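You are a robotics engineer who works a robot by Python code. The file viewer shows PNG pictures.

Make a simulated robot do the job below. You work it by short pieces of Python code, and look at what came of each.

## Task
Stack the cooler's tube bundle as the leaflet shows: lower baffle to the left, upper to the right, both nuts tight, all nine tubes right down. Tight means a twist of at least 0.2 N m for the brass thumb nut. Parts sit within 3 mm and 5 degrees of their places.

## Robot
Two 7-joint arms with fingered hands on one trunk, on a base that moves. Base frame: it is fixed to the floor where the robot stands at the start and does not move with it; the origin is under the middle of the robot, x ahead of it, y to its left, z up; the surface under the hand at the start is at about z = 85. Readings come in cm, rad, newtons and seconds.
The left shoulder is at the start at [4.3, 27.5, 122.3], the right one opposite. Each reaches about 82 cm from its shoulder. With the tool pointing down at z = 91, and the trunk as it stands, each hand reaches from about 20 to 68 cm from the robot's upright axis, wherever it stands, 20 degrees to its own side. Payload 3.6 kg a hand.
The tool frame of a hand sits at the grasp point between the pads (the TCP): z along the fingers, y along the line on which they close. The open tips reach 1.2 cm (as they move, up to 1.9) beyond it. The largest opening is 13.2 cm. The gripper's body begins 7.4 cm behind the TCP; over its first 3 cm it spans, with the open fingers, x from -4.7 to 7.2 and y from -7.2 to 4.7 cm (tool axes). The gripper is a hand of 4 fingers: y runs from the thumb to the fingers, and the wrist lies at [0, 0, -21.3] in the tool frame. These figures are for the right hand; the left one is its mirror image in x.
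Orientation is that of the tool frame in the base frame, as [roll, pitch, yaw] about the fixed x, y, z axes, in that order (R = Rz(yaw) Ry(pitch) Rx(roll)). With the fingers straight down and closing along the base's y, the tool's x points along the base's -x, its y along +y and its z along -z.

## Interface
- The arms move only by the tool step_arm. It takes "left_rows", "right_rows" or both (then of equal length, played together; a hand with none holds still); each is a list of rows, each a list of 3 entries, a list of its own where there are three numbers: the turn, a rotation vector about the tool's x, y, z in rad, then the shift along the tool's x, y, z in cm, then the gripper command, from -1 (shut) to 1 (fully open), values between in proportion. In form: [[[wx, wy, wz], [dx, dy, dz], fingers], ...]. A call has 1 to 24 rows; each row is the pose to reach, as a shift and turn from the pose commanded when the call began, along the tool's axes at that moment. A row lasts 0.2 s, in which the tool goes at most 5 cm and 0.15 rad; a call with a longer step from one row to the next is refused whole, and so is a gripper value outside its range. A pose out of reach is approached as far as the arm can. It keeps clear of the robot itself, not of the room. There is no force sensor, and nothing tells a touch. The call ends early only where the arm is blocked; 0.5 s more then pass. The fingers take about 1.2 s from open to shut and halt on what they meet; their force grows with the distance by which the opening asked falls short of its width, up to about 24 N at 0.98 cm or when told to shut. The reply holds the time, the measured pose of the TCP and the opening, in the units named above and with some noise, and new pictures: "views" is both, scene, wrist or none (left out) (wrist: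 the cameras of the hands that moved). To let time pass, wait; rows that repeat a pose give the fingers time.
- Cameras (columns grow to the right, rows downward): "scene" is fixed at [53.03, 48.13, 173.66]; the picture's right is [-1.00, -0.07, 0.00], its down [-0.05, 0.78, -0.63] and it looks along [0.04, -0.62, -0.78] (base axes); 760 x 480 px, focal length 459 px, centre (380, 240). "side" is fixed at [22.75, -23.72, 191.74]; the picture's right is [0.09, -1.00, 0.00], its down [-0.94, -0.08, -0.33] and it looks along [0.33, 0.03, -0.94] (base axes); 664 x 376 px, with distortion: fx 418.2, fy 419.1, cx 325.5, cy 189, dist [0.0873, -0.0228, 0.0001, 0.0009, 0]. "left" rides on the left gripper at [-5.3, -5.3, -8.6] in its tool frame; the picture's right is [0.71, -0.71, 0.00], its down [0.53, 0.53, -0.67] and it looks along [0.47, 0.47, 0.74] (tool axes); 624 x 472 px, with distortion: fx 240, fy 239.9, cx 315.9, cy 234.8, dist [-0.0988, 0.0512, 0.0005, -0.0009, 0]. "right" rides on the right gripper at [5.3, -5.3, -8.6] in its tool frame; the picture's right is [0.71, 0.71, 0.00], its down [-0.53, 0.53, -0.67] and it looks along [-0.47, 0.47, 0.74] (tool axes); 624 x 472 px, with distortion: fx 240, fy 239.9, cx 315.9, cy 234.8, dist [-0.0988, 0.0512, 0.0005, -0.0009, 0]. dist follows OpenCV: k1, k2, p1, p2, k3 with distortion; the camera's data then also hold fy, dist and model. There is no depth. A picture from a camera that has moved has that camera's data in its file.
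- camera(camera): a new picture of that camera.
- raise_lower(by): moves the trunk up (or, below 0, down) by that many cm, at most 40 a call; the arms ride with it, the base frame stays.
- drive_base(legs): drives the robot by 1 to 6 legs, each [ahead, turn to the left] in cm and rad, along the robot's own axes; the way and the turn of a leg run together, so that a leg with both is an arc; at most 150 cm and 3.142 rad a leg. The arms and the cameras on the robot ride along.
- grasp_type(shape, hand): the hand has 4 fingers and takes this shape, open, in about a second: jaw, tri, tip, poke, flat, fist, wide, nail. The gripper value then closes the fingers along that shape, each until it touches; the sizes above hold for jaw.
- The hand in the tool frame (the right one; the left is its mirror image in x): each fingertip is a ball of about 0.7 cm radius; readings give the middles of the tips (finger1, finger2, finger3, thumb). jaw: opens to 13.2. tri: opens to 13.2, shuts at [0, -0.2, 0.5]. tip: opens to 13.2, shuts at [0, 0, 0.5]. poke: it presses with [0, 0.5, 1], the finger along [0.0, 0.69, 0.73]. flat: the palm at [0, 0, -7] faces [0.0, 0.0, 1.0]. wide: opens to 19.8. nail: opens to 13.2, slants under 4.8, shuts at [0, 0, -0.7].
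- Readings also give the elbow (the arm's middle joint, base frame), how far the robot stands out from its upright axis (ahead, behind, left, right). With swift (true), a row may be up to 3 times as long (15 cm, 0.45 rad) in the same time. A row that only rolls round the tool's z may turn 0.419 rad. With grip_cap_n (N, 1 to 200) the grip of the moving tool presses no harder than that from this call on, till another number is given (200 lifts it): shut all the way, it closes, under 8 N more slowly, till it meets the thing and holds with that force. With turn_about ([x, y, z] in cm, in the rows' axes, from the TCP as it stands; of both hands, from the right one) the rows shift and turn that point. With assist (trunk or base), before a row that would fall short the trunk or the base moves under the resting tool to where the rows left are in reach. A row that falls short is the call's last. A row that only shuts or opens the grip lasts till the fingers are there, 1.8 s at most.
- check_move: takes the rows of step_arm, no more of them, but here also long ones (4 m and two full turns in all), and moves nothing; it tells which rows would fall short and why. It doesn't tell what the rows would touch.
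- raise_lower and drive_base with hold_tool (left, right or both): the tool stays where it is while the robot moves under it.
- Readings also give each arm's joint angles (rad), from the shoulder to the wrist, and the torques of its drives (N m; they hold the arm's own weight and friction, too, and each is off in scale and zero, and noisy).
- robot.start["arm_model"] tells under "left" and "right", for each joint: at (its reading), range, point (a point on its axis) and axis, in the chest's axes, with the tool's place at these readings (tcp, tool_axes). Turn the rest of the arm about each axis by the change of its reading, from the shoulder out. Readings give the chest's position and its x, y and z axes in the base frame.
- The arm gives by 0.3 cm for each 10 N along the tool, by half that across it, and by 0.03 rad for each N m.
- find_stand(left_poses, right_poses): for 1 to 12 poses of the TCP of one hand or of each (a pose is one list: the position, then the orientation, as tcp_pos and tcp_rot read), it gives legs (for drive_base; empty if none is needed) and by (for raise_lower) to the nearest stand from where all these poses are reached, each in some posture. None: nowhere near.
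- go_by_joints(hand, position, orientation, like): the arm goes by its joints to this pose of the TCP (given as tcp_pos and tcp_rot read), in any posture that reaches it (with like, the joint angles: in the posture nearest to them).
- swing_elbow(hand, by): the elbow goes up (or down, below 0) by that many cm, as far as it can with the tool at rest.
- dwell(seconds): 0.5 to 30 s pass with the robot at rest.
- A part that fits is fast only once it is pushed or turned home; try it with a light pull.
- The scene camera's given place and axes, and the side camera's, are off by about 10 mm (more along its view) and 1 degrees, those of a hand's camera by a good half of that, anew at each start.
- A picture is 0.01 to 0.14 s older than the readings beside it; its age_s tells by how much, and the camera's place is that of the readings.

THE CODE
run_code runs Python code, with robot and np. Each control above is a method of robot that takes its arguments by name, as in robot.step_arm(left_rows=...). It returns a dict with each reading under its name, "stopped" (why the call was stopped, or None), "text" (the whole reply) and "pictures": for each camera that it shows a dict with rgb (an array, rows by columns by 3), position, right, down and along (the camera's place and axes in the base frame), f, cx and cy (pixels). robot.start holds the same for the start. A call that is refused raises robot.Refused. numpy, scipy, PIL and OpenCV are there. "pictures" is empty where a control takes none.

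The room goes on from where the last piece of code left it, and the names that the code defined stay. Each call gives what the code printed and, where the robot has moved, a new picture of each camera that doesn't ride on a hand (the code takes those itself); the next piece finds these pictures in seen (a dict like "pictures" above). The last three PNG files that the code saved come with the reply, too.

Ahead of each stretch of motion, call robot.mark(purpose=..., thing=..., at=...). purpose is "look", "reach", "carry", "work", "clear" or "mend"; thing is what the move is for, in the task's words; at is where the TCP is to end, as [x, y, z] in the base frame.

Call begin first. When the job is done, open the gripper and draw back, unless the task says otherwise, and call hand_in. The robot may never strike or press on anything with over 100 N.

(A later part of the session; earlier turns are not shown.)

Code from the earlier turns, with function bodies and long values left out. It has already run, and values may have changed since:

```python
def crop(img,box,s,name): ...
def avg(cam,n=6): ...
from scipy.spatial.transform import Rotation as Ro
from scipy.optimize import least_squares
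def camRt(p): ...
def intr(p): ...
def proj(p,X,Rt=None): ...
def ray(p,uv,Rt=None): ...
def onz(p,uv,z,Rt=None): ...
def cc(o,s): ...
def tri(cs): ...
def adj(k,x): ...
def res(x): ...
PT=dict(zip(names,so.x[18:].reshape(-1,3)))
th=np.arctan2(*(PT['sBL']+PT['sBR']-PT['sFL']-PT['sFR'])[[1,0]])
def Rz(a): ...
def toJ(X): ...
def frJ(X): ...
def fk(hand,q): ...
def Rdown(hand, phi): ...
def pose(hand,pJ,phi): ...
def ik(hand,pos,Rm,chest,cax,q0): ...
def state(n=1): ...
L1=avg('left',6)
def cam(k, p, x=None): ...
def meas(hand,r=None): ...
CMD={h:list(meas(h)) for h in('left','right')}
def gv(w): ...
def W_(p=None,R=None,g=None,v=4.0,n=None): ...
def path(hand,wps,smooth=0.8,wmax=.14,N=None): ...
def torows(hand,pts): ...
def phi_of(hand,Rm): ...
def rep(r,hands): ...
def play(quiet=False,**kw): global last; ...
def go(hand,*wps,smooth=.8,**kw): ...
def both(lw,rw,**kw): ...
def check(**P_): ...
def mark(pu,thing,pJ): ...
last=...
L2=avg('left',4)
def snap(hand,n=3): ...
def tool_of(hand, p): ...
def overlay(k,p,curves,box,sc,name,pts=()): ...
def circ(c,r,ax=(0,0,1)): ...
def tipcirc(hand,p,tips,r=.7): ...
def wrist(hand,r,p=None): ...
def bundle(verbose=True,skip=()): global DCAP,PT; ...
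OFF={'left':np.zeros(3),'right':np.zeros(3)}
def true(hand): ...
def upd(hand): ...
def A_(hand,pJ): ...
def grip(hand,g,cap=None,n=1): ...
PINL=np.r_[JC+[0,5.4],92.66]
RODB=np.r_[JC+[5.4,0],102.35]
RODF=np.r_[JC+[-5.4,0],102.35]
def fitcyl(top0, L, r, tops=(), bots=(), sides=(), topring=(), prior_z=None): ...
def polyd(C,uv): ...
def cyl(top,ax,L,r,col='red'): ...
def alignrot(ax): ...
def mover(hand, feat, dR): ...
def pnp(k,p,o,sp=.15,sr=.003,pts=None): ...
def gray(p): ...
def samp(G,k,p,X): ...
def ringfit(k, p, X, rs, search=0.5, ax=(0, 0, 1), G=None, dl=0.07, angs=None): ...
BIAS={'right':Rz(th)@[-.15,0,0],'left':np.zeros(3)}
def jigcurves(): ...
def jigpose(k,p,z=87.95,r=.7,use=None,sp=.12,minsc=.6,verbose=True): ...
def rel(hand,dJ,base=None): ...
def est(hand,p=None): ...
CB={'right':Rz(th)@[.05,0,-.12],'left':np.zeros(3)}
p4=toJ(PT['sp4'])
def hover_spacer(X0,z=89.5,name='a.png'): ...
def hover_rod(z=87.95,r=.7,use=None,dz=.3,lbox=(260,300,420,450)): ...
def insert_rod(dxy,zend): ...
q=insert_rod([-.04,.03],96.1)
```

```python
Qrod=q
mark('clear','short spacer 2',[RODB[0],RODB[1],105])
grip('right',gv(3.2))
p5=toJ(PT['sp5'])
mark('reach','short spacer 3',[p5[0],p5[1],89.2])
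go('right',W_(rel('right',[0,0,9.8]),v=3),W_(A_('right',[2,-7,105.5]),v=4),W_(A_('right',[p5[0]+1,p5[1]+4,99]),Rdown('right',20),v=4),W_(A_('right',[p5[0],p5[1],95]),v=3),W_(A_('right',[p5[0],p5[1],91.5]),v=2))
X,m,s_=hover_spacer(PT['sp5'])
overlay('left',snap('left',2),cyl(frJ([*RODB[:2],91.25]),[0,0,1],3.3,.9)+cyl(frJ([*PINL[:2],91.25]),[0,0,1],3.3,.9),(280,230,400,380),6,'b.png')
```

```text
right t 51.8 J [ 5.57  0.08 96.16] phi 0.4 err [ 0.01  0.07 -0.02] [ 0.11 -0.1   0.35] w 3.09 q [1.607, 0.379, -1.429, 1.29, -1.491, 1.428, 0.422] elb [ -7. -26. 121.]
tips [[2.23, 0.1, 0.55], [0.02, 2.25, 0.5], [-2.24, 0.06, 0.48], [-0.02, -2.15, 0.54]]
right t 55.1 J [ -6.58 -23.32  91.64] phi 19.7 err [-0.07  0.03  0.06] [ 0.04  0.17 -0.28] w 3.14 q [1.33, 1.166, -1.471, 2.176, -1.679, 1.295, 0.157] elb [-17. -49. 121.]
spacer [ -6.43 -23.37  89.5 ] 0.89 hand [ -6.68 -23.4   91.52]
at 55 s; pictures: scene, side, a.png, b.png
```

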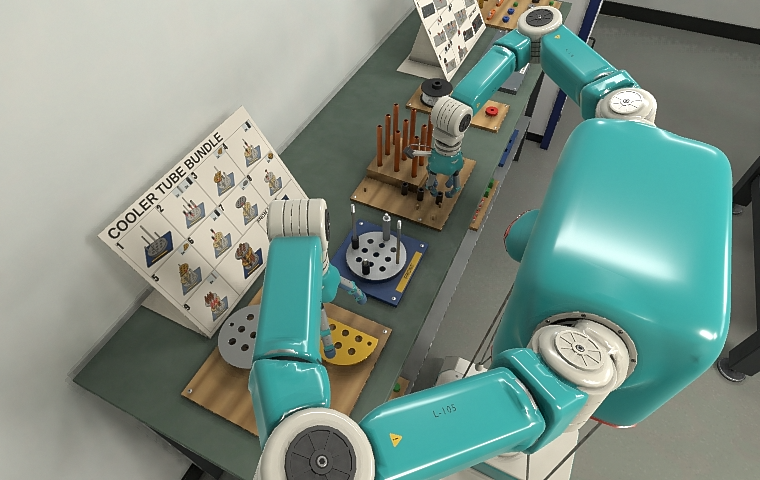

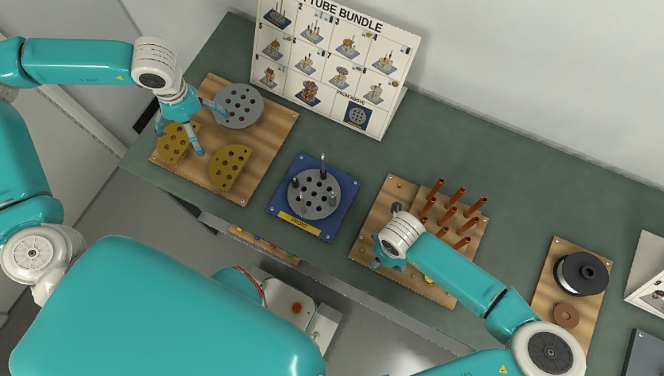

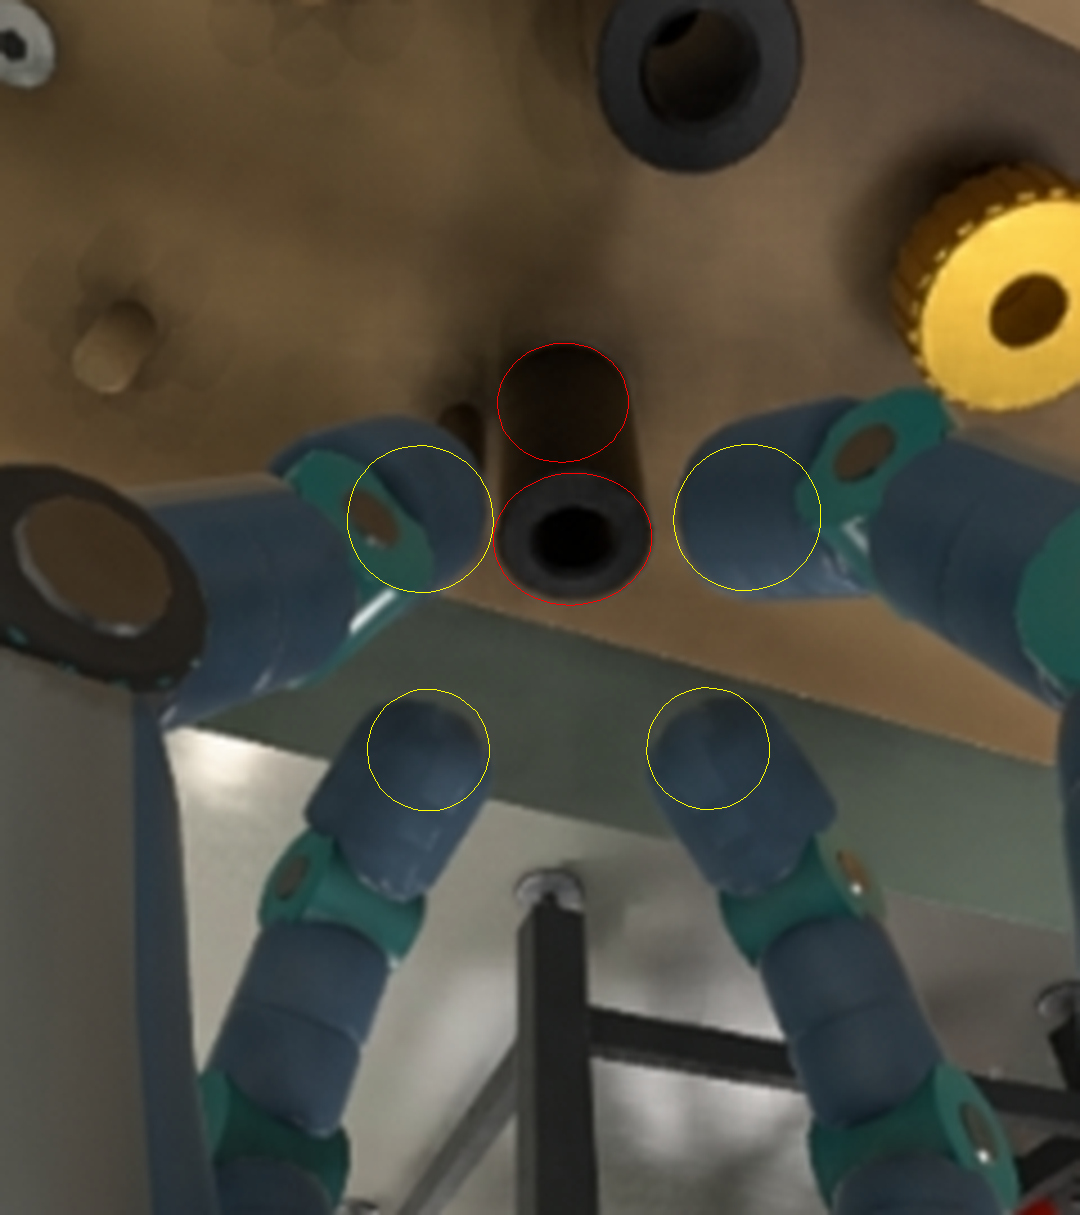

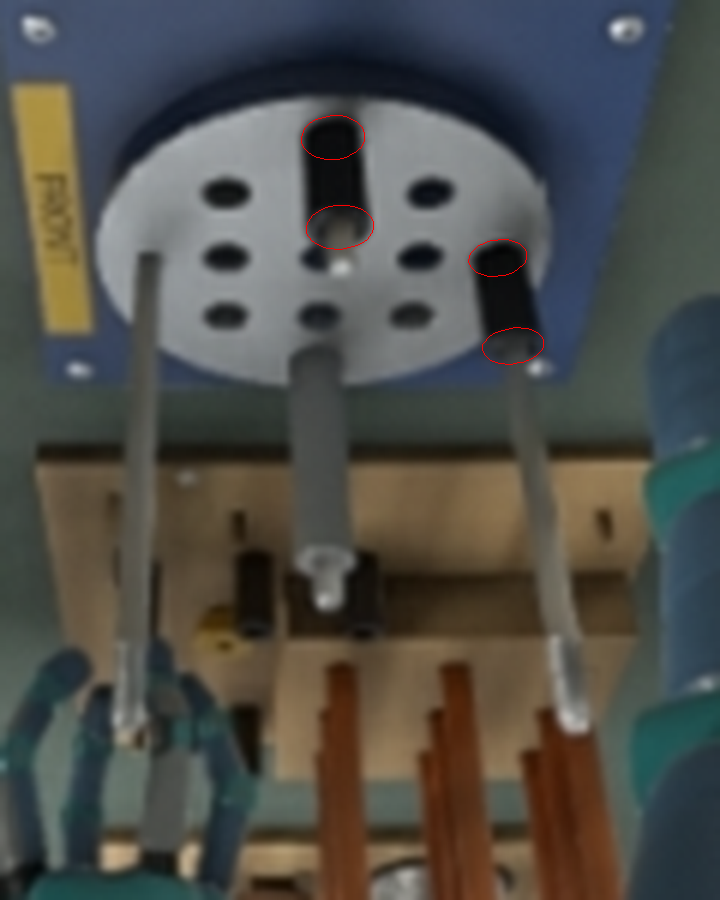

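```python
Qsp5=snap('right')
go('right',W_(rel('right',[.19,.03,-2.3]),v=1.2))
grip('right',gv(1.3))
mark('carry','short spacer 3',[RODF[0],RODF[1],96])
go('right',W_(rel('right',[0,0,4.5]),v=2),W_(A_('right',[-6.3,-18,103]),v=4),W_(A_('right',[-5.6,-7,108]),v=4),W_(A_('right',[RODF[0],RODF[1],107.5]),v=3),W_(A_('right',[RODF[0],RODF[1],106.3]),v=1))
qc,Lq,top=hover_rod()
```

```text
right t 56.3 J [ -6.39 -23.4   89.15] phi 19.7 err [-0.06 -0.09 -0.13] [ 0.04  0.17 -0.28] w 3.14 q [1.286, 1.134, -1.494, 2.142, -1.735, 1.267, 0.157] elb [-17. -49. 120.]
right t 57.6 J [ -6.41 -23.37  89.14] phi 19.7 err [-0.09 -0.05 -0.14] [ 0.16  0.12 -0.28] w 1.74 q [1.286, 1.133, -1.494, 2.142, -1.737, 1.267, 0.157] elb [-17. -49. 120.]
tips [[1.14, -0.09, 0.39], [-0.01, 1.24, 0.41], [-1.29, 0.05, 0.38], [0.04, -1.2, 0.4]]
right t 60.9 J [ -5.39  -0.   106.41] phi 19.7 err [-0.19  0.02  0.03] [ 0.04  0.17 -0.28] w 1.7 q [1.758, 0.532, -1.309, 1.745, -1.344, 1.534, 0.435] elb [ -8. -29. 128.]
hand [ -5.4   -0.03 106.29] [[1.14, -0.09, 0.39], [-0.01, 1.24, 0.41], [-1.29, 0.05, 0.38], [0.04, -1.2, 0.4]]
holes [(0, 0), (0, 1), (0, 2), (1, 0), (1, 1), (1, 2), (2, 1), (2, 2)]
pnp shift [-0.04  0.06  0.06] rot [ 0.02  0.01 -0.03] rms 0.182
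top [ -5.6   -0.09 106.65] 0.91 tool [-0.09  0.18 -0.3 ]
at 61 s; pictures: scene, side, a.png, b.png
```

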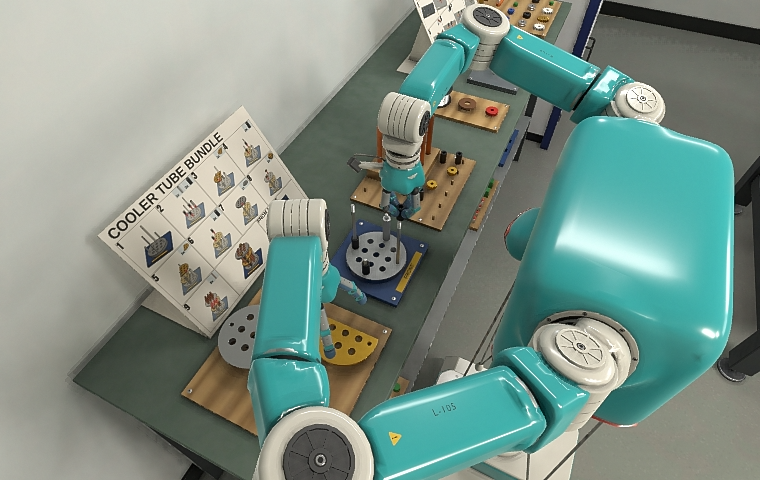

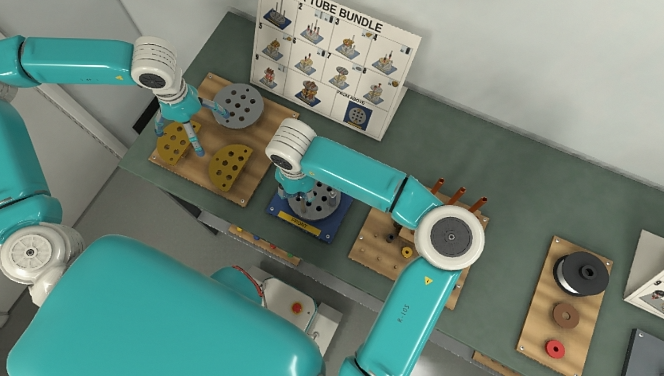

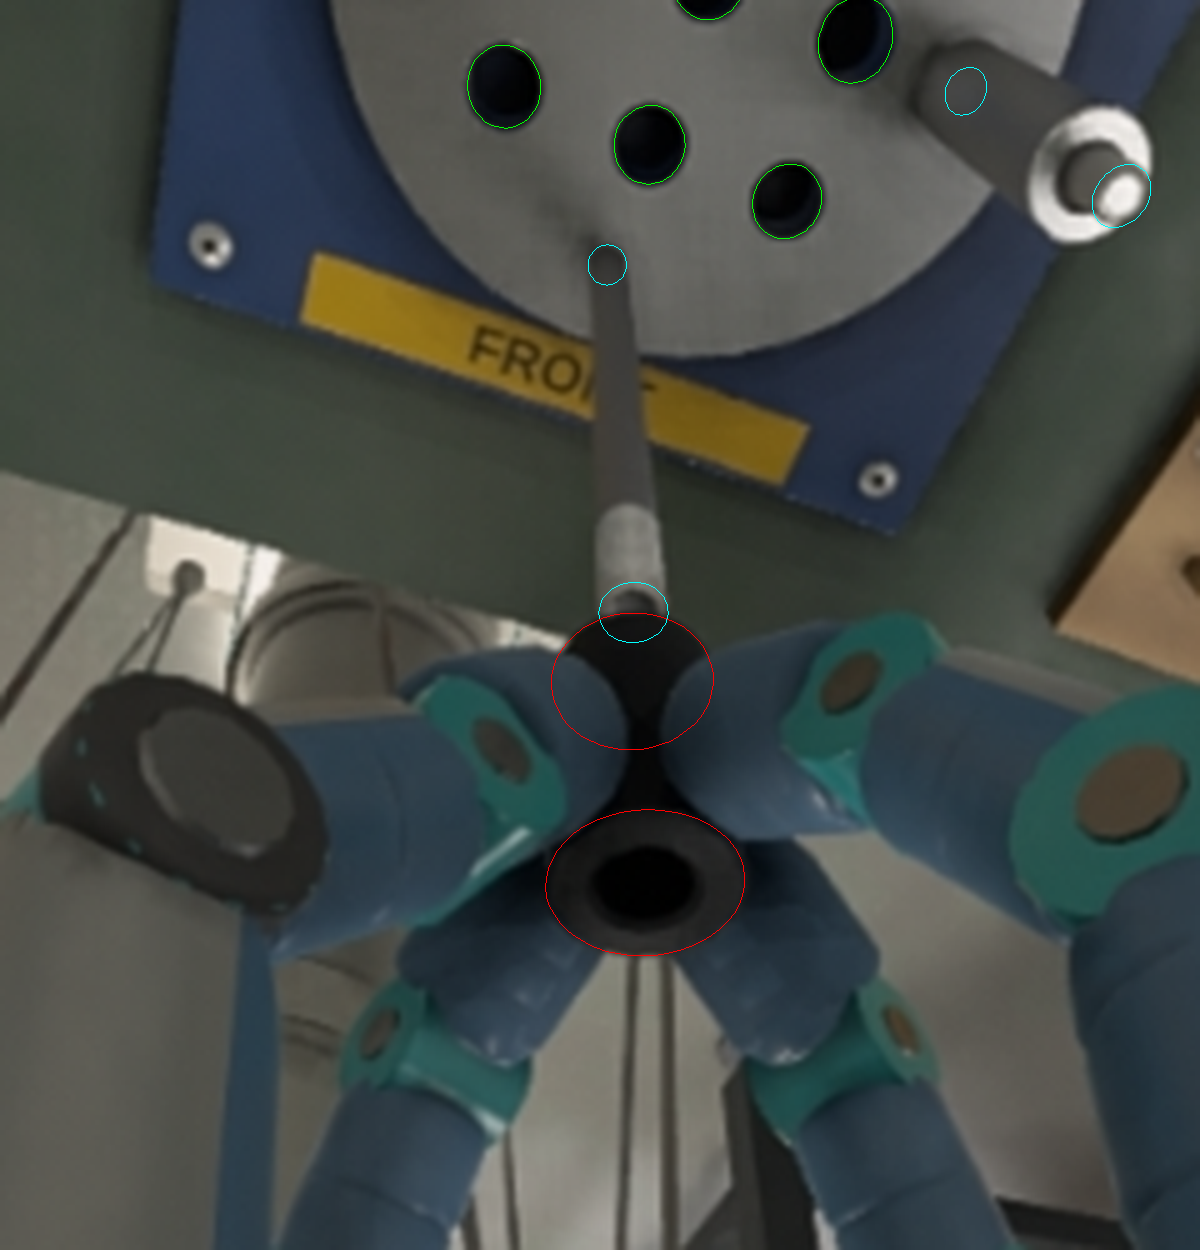

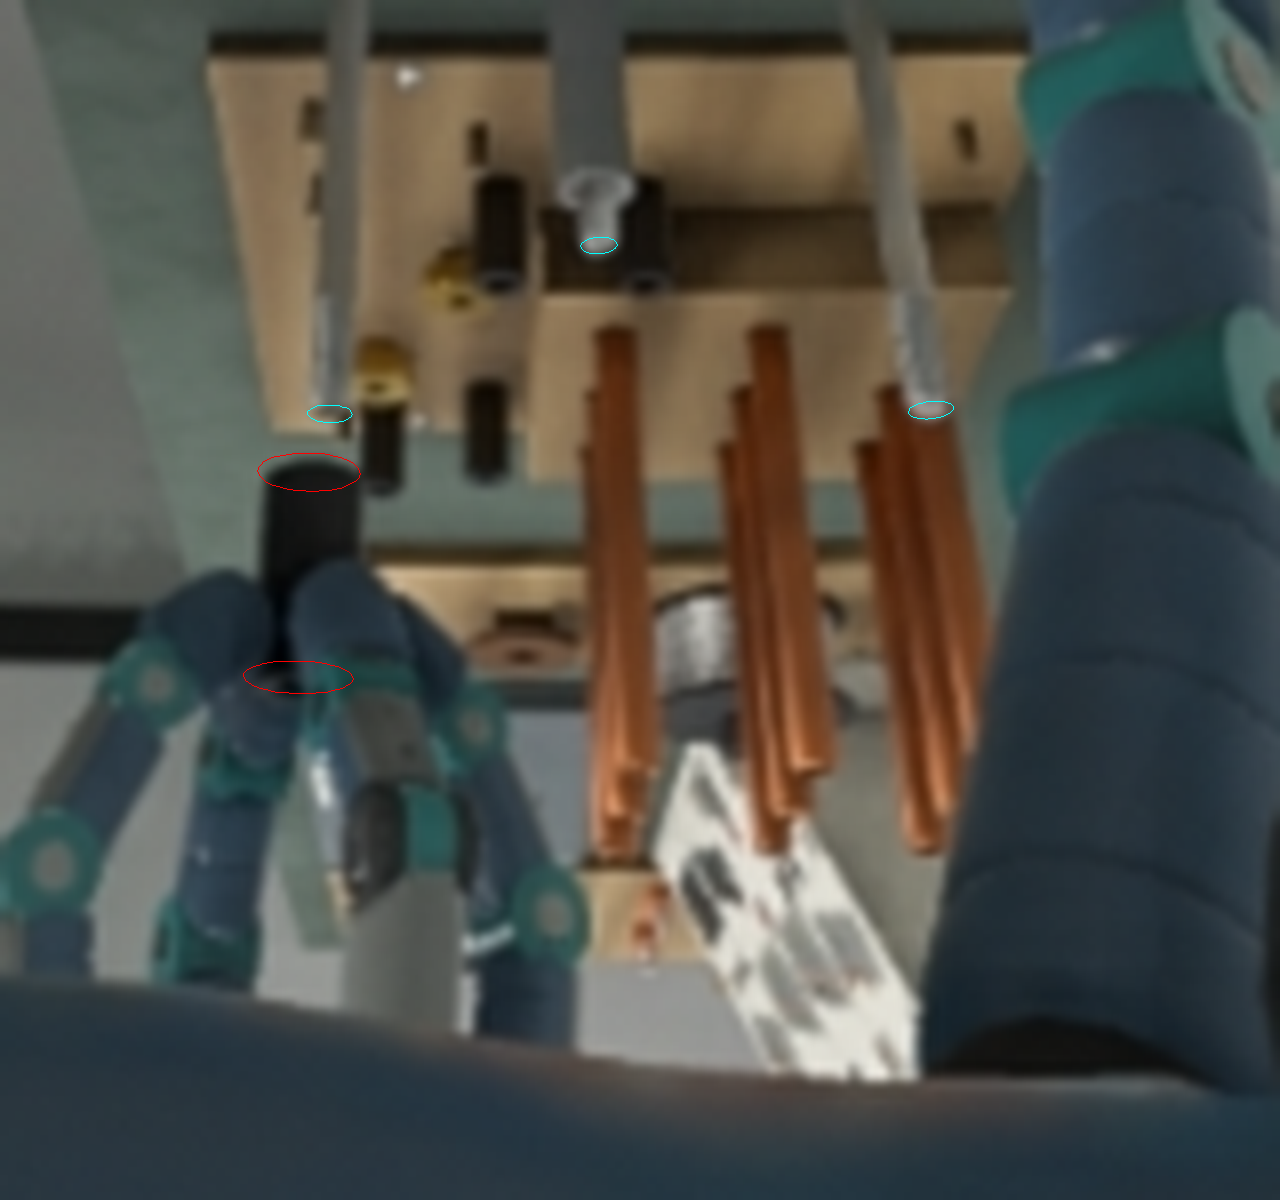

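```python
q=insert_rod([.24,.04],96.1)
crop(q['rgb'],(200,100,440,450),3,'b.png')
```

```text
right t 63.6 J [-5.02 -0.07 96.29] phi 19.7 err [-0.06 -0.09  0.11] [ 0.04  0.17 -0.28] w 1.75 q [1.606, 0.469, -1.442, 1.749, -1.531, 1.398, 0.452] elb [ -7. -28. 123.]
[[1.14, -0.09, 0.39], [-0.01, 1.24, 0.41], [-1.29, 0.05, 0.38], [0.04, -1.2, 0.4]]
at 64 s; pictures: scene, side, b.png
```

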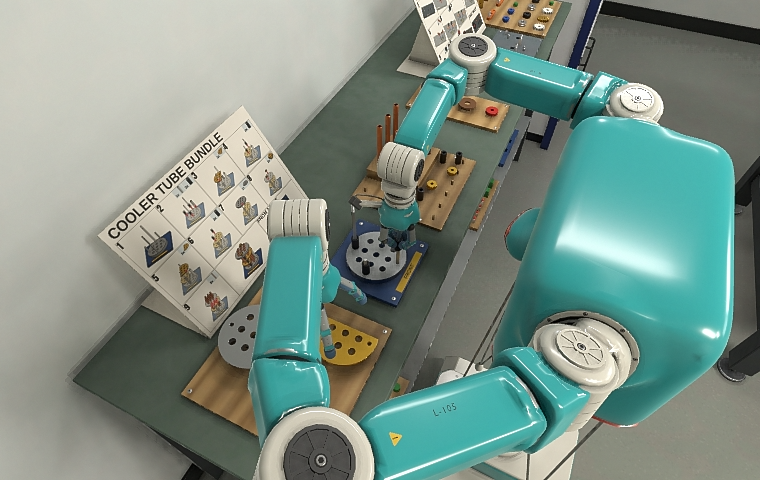

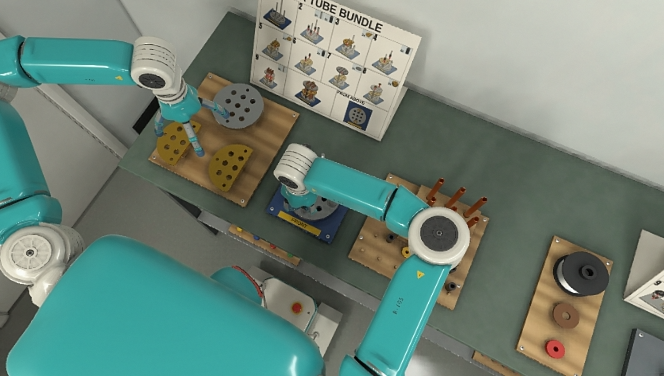

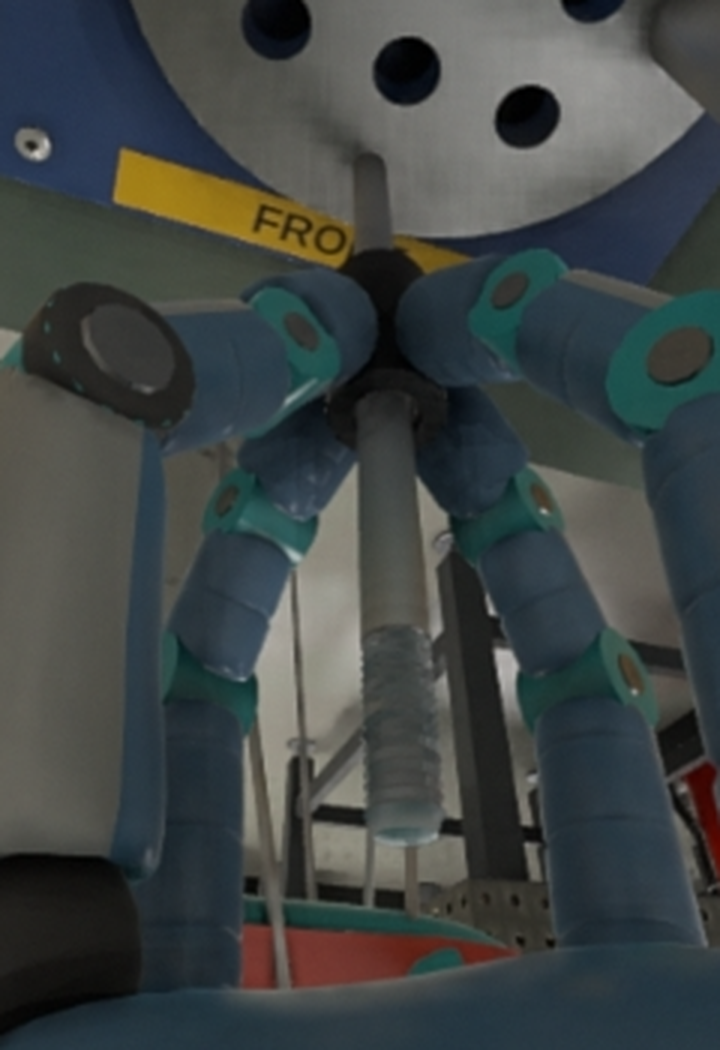

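```python
mark('clear','short spacer 3',[RODF[0],RODF[1],105])
grip('right',gv(3.0))
p3=toJ(PT['sp3']); pA=toJ(PT['A11'])
mark('reach','lower baffle',[pA[0],pA[1]+2.06,89.7])
play(**both([W_(A_('left',[pA[0],pA[1]+2.06,99]),v=2),W_(A_('left',[pA[0],pA[1]+2.06,93]),v=1.5)],
  [W_(rel('right',[0,0,9.8]),v=3),W_(A_('right',[-4.5,-8,106]),v=4),W_(A_('right',[p3[0],p3[1],105]),Rdown('right',40),v=4)]))
LA,m,Rt=est('left'); print(toJ(m),toJ(tool_of('left',snap('left',1))[0]))
BH=[((3*i,3*j),.7) for i in(-1,0,1) for j in(0,1)]+[((5.4,0),.45),((-5.4,0),.45),((0,5.4),.45)]
def baffle_curves(c,Rm,holes=BH,t=.6,disc=False):
    out=[(circ(c+Rm@[x,y,0],r,Rm[:,2]),'red') for (x,y),r in holes]
    a0=np.arcsin(-1.5/7); a=np.linspace(0,2*np.pi,80) if disc else np.r_[np.linspace(a0,np.pi-a0,50),a0]
    for z in(0,-t): out.append((c+np.c_[7*np.cos(a),7*np.sin(a),z+0*a]@Rm.T,'red' if z==0 else 'blue'))
    return out
overlay('left',LA,baffle_curves(PT['A11'],Rz(th))+tipcirc('left',LA,last['left_fingertips']),(90,0,540,380),3.2,'a.png')
```

```text
right t 64.9 J [-4.96  0.08 96.05] phi 19.7 err [ 0.    0.06 -0.13] [ 0.16  0.12 -0.28] w 2.96 q [1.606, 0.468, -1.442, 1.747, -1.532, 1.396, 0.45] elb [ -7. -28. 123.]
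tips [[2.03, 0.01, 0.43], [-0.01, 2.12, 0.47], [-2.14, -0.03, 0.49], [-0.02, -2.03, 0.58]]
left t 68.3 J [-3.48 23.55 93.11] phi 90.1 err [-0.06  0.02  0.11] [-0.06  0.06  0.13] w 13.21 q [1.401, 1.087, -1.489, 2.065, -1.623, 1.302, 2.058] elb [-14.  49. 123.]
right t 68.3 J [ -1.65 -22.56 105.14] phi 40.1 err [-0.09  0.06  0.06] [-0.15  0.01  0.06] w 3.08 q [1.52, 1.159, -1.262, 1.984, -1.381, 1.555, -0.344] elb [-16. -48. 127.]
[-3.47 23.55 93.09] [-3.53 23.59 93.16]
at 68 s; pictures: scene, side, a.png
```

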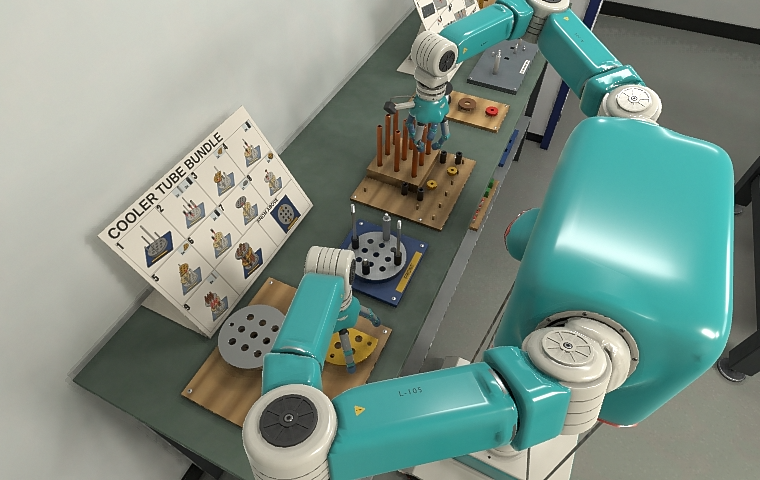

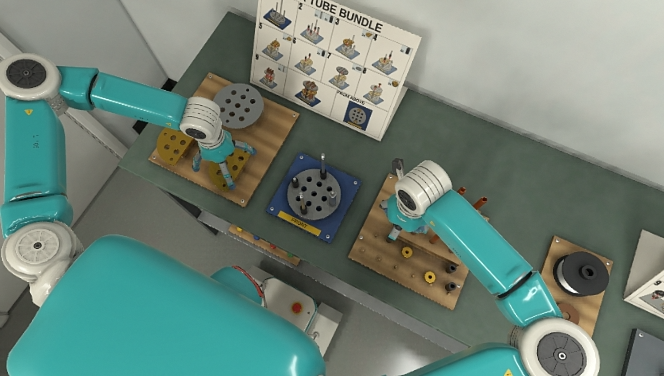

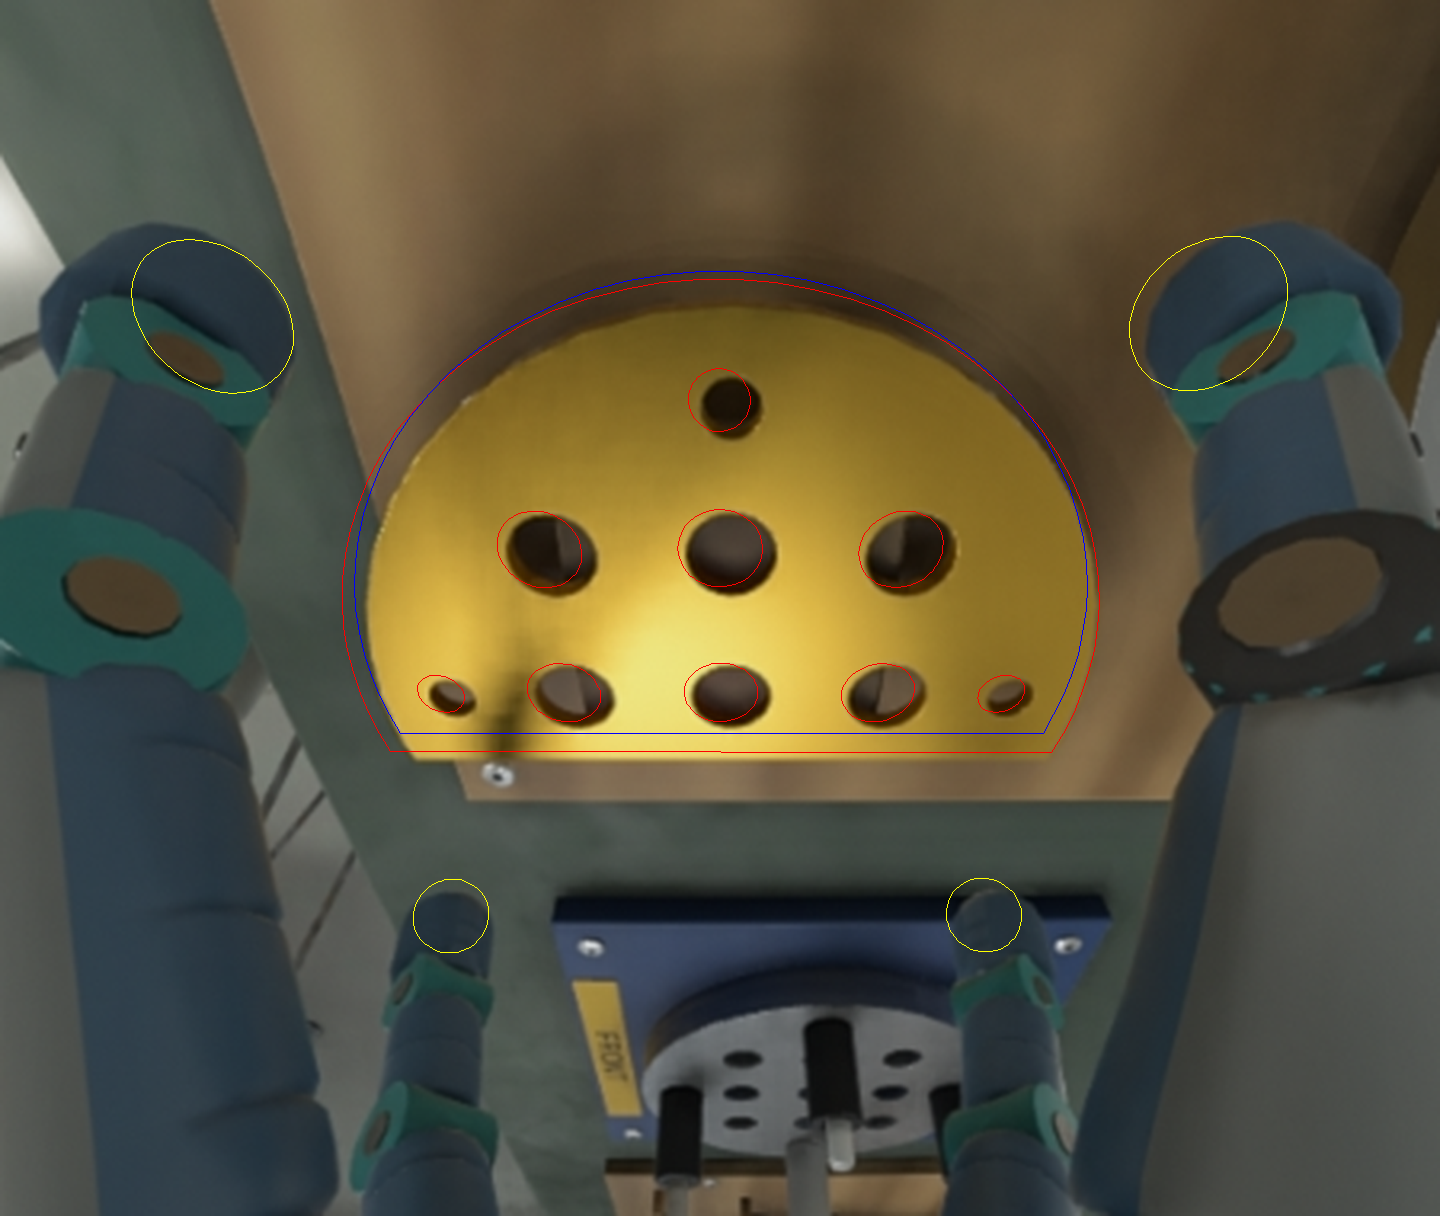

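```python
BH=[((3*i,3*j),.75) for i in(-1,0,1) for j in(0,1)]+[((5.4,0),.45),((-5.4,0),.45),((0,5.4),.45)]
TH=[((3*i,3*j),.75) for i in(-1,0,1) for j in(-1,0,1)]+[((5.4,0),.45),((-5.4,0),.45)]
def baffle_curves(c,Rm,holes=BH,t=.6,disc=False,Rr=6.8):
    out=[(circ(c+Rm@[x,y,0],r,Rm[:,2]),'red') for (x,y),r in holes]
    a0=np.arcsin(-1.55/Rr); a=np.linspace(0,2*np.pi,80) if disc else np.r_[np.linspace(a0,np.pi-a0,50),a0]
    for z in(0,-t): out.append((c+np.c_[Rr*np.cos(a),Rr*np.sin(a),z+0*a]@Rm.T,'red' if z==0 else 'blue'))
    return out
def platefit(k,p,c,Rm,holes=BH,G=None,minsc=.45,search=.5,tiltsig=.1,sign=1):
    G=np.log(p['rgb'][...,0].astype(float)+p['rgb'][...,1]-1.0*p['rgb'][...,2]+20) if G is None else G
    for it in range(2):
        X=[];U=[];sc=[]
        for (x,y),r in holes:
            Y,s_=ringfit(k,p,c+Rm@[x,y,0],[(r,sign)],search=search if it==0 else .2,ax=Rm[:,2],G=G,dl=.09); sc.append(round(s_,2))
            if s_>minsc: X.append([x,y,0]); U.append(proj(p,Y,cam(k,p))[0])
        X=np.array(X);U=np.array(U)
        f=lambda x:np.r_[(proj(p,c+x[:3]+X@(Ro.from_rotvec(x[3:]).as_matrix()@Rm).T,cam(k,p))-U).ravel()/.3,x[3:5]/tiltsig]
        so=least_squares(f,np.zeros(6),loss='soft_l1'); c=c+so.x[:3]; Rm=Ro.from_rotvec(so.x[3:]).as_matrix()@Rm
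    print('plate',toJ(c),'rot',np.degrees(Ro.from_matrix(Rz(th).T@Rm).as_euler('xyz')),'rms',(np.sqrt((so.fun[:-2]**2).mean())*.3).round(2),sc)
    return c,Rm
cA,RA=platefit('left',LA,PT['A11'],Rz(th))
overlay('left',LA,baffle_curves(cA,RA),(180,70,450,260),5.3,'a.png')
c2,R2_=platefit('left',L2,PT['A11'],Rz(th))
overlay('left',L2,baffle_curves(c2,R2_),(240,95,390,200),9,'b.png')
crop(L1['rgb'],(160,150,290,270),9,'c.png')
```

```text
plate [-3.23 21.35 89.66] rot [-0.09 -0.07  0.13] rms 0.13 [np.float64(0.9), np.float64(0.95), np.float64(0.97), np.float64(0.98), np.float64(0.89), np.float64(0.94), np.float64(0.77), np.float64(0.91), np.float64(0.96)]
plate [-3.41 21.42 89.61] rot [-0.1   0.15  0.03] rms 0.04 [np.float64(0.81), np.float64(0.84), np.float64(0.85), np.float64(0.86), np.float64(0.81), np.float64(0.85), np.float64(0.71), np.float64(0.75), np.float64(0.86)]
at 68 s; pictures: a.png, b.png, c.png
```

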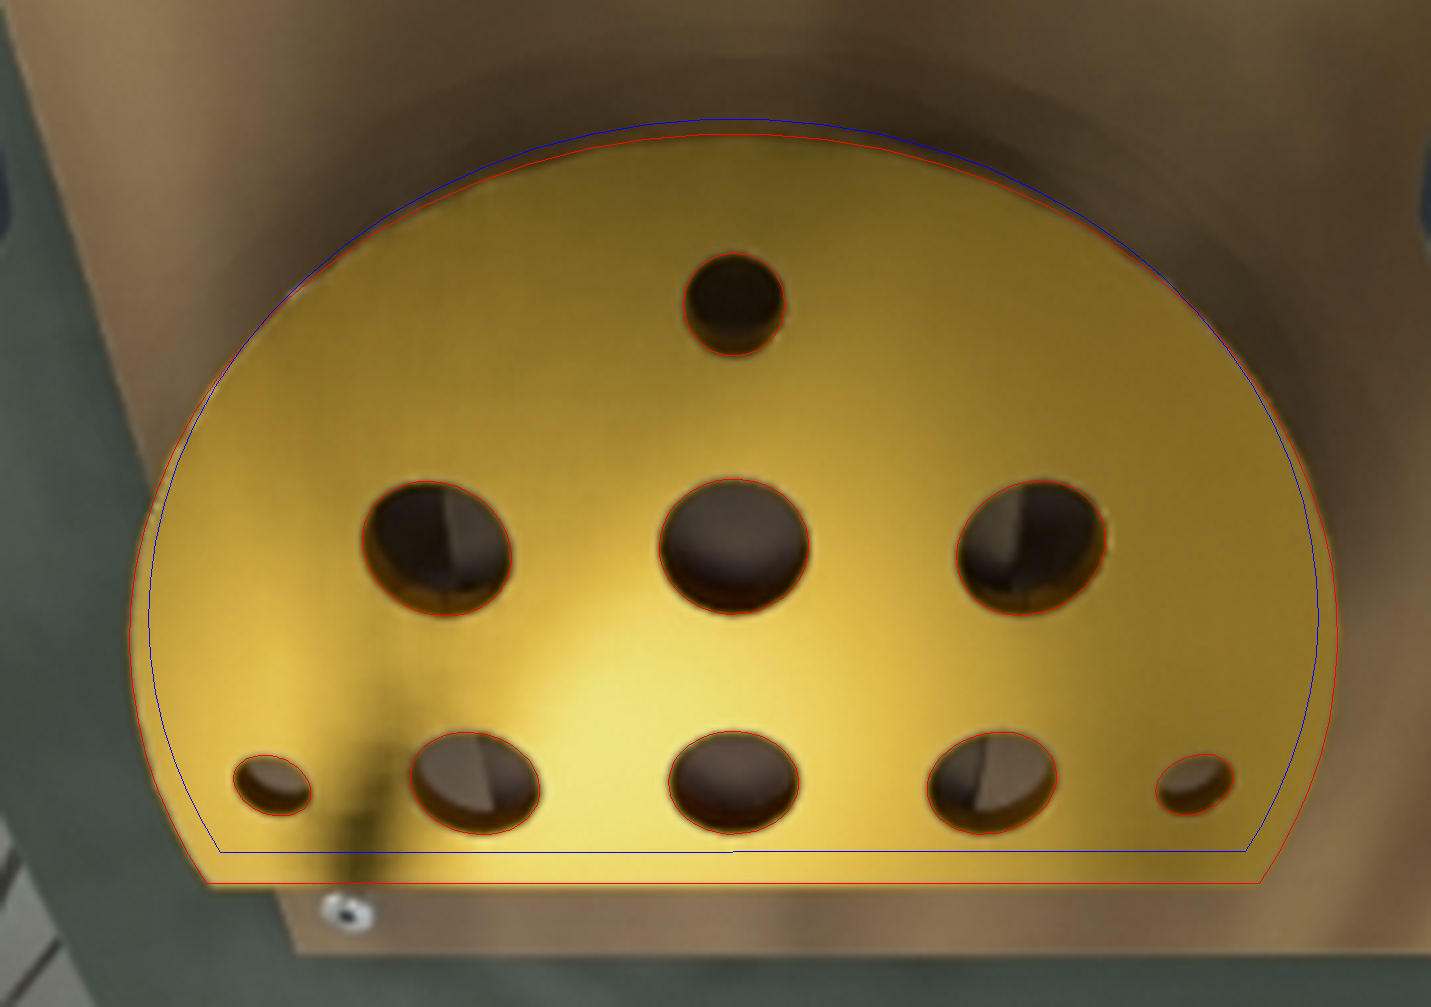

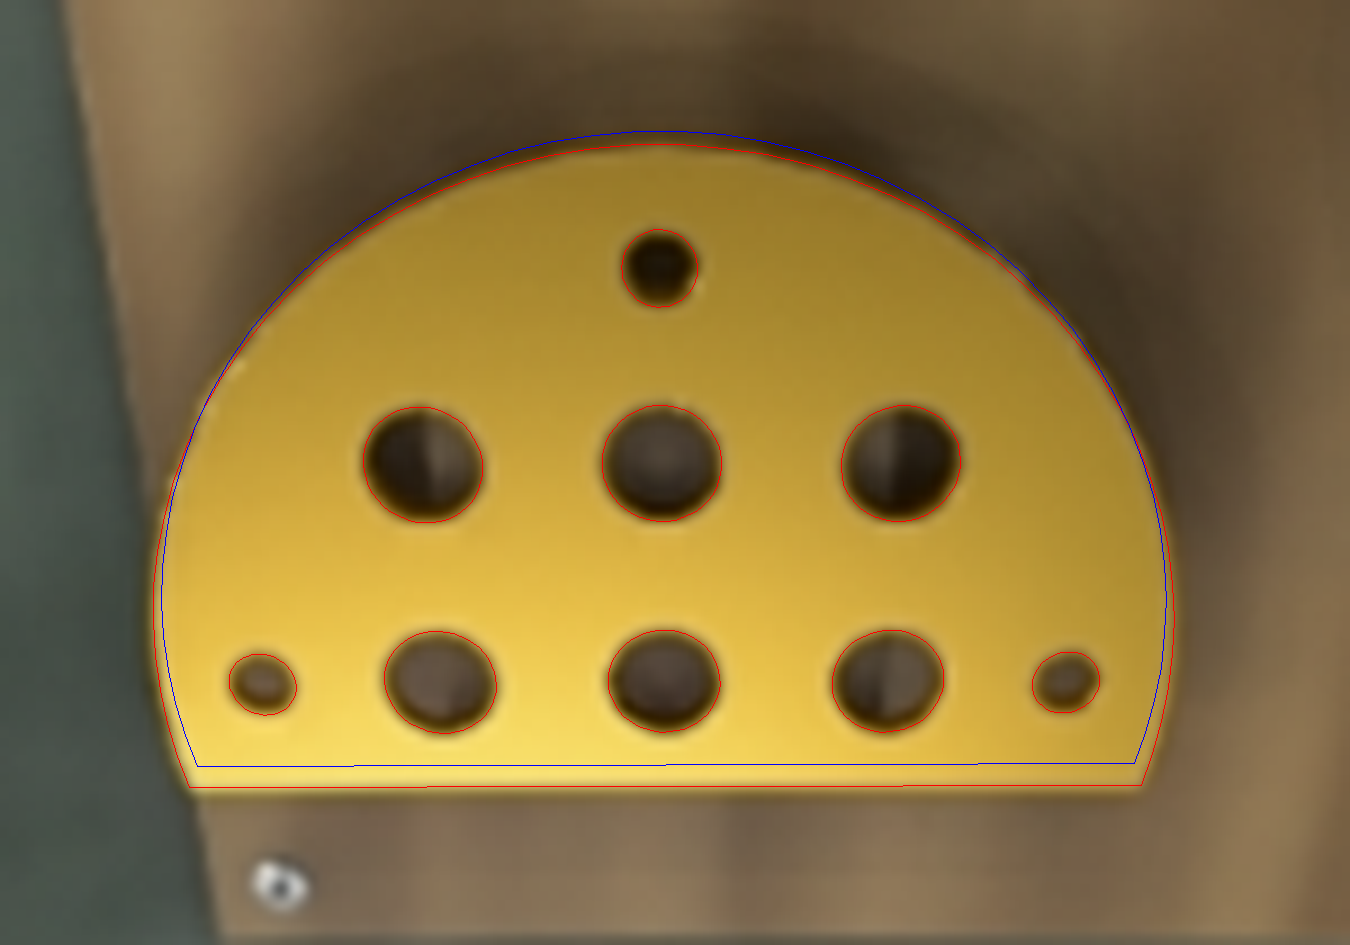

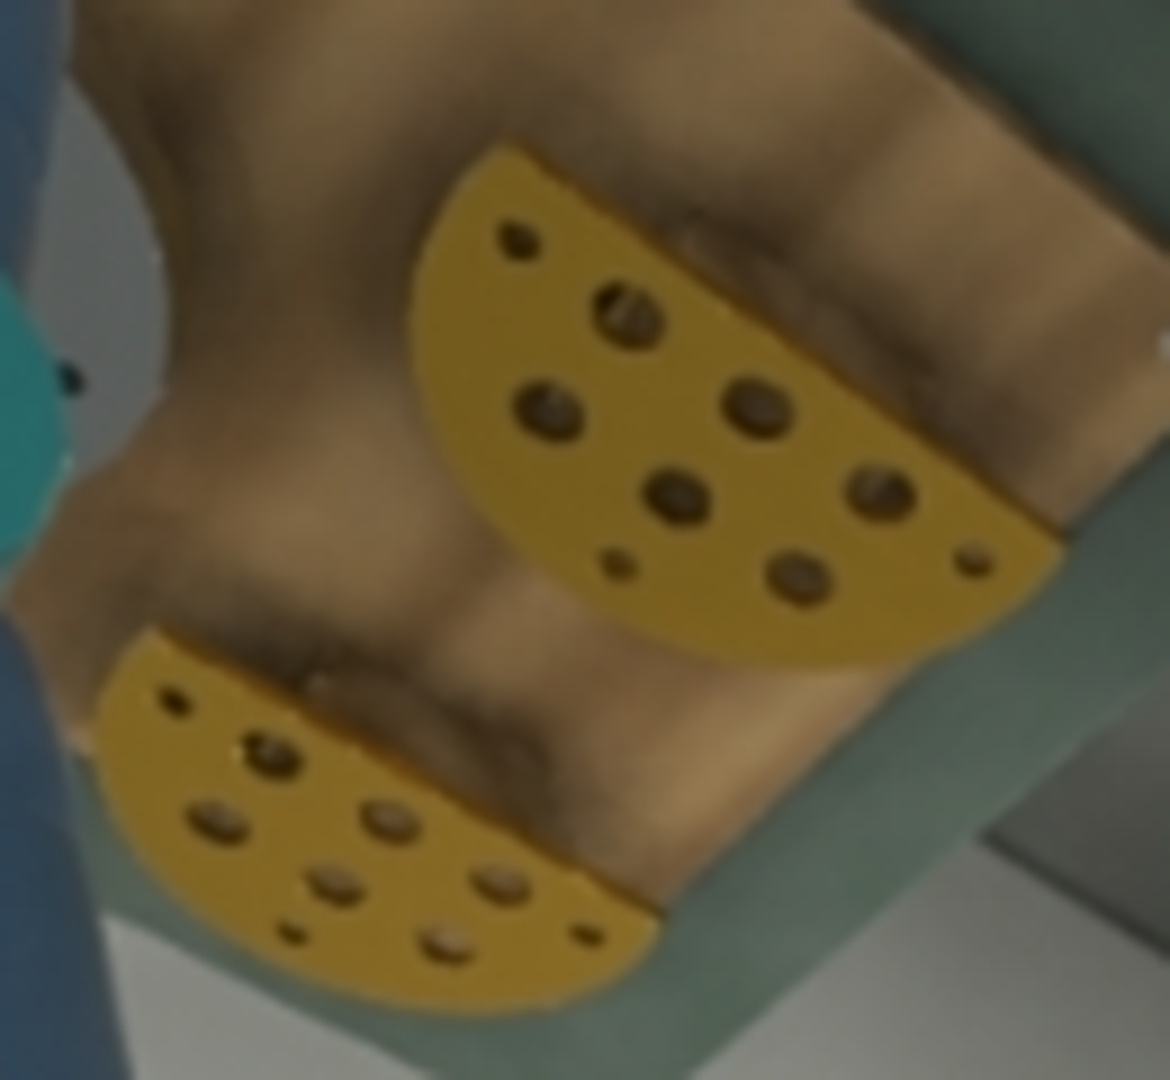

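```python
go('left',W_(rel('left',[.16,-.26,-1.2]),None,gv(12.6),v=1.2),W_(rel('left',[.16,-.26,-3.4]),None,gv(12.0),v=1.1))
print(last['left_fingertips'])
grip('left',gv(9.8),200)
LA2,m,Rt=est('left'); print(toJ(m))
cA2,RA2=platefit('left',LA2,cA,RA)
overlay('left',LA2,baffle_curves(cA2,RA2,t=.45)+tipcirc('left',LA2,last['left_fingertips']),(90,30,540,380),3.2,'a.png')
```

```text
left t 69.8 J [-3.24 23.32 89.69] phi 90.2 err [0.01 0.05 0.09] [ 0.15 -0.06  0.18] w 11.96 q [1.36, 1.042, -1.539, 2.023, -1.689, 1.248, 2.066] elb [-14.  49. 121.]
[[-6.57, -0.03, 0.63], [0.07, 6.6, 0.61], [6.61, -0.01, 0.63], [0.06, -6.62, 0.5]]
left t 70.9 J [-3.23 23.29 89.7 ] phi 90.2 err [0.03 0.02 0.1 ] [0.06 0.02 0.18] w 10.27 q [1.36, 1.042, -1.539, 2.023, -1.689, 1.246, 2.066] elb [-14.  48. 121.]
tips [[-5.78, 0.01, 0.66], [0.01, 5.46, 0.47], [5.42, -0.04, 0.58], [0.04, -5.76, 0.66]]
[-3.22 23.27 89.7 ]
plate [-3.17 21.25 89.64] rot [-0.18 -0.22  0.34] rms 0.53 [np.float64(0.79), np.float64(0.96), np.float64(0.98), np.float64(0.99), np.float64(0.82), np.float64(0.87), np.float64(0.84), np.float64(0.93), np.float64(0.6)]
at 71 s; pictures: scene, side, a.png
```

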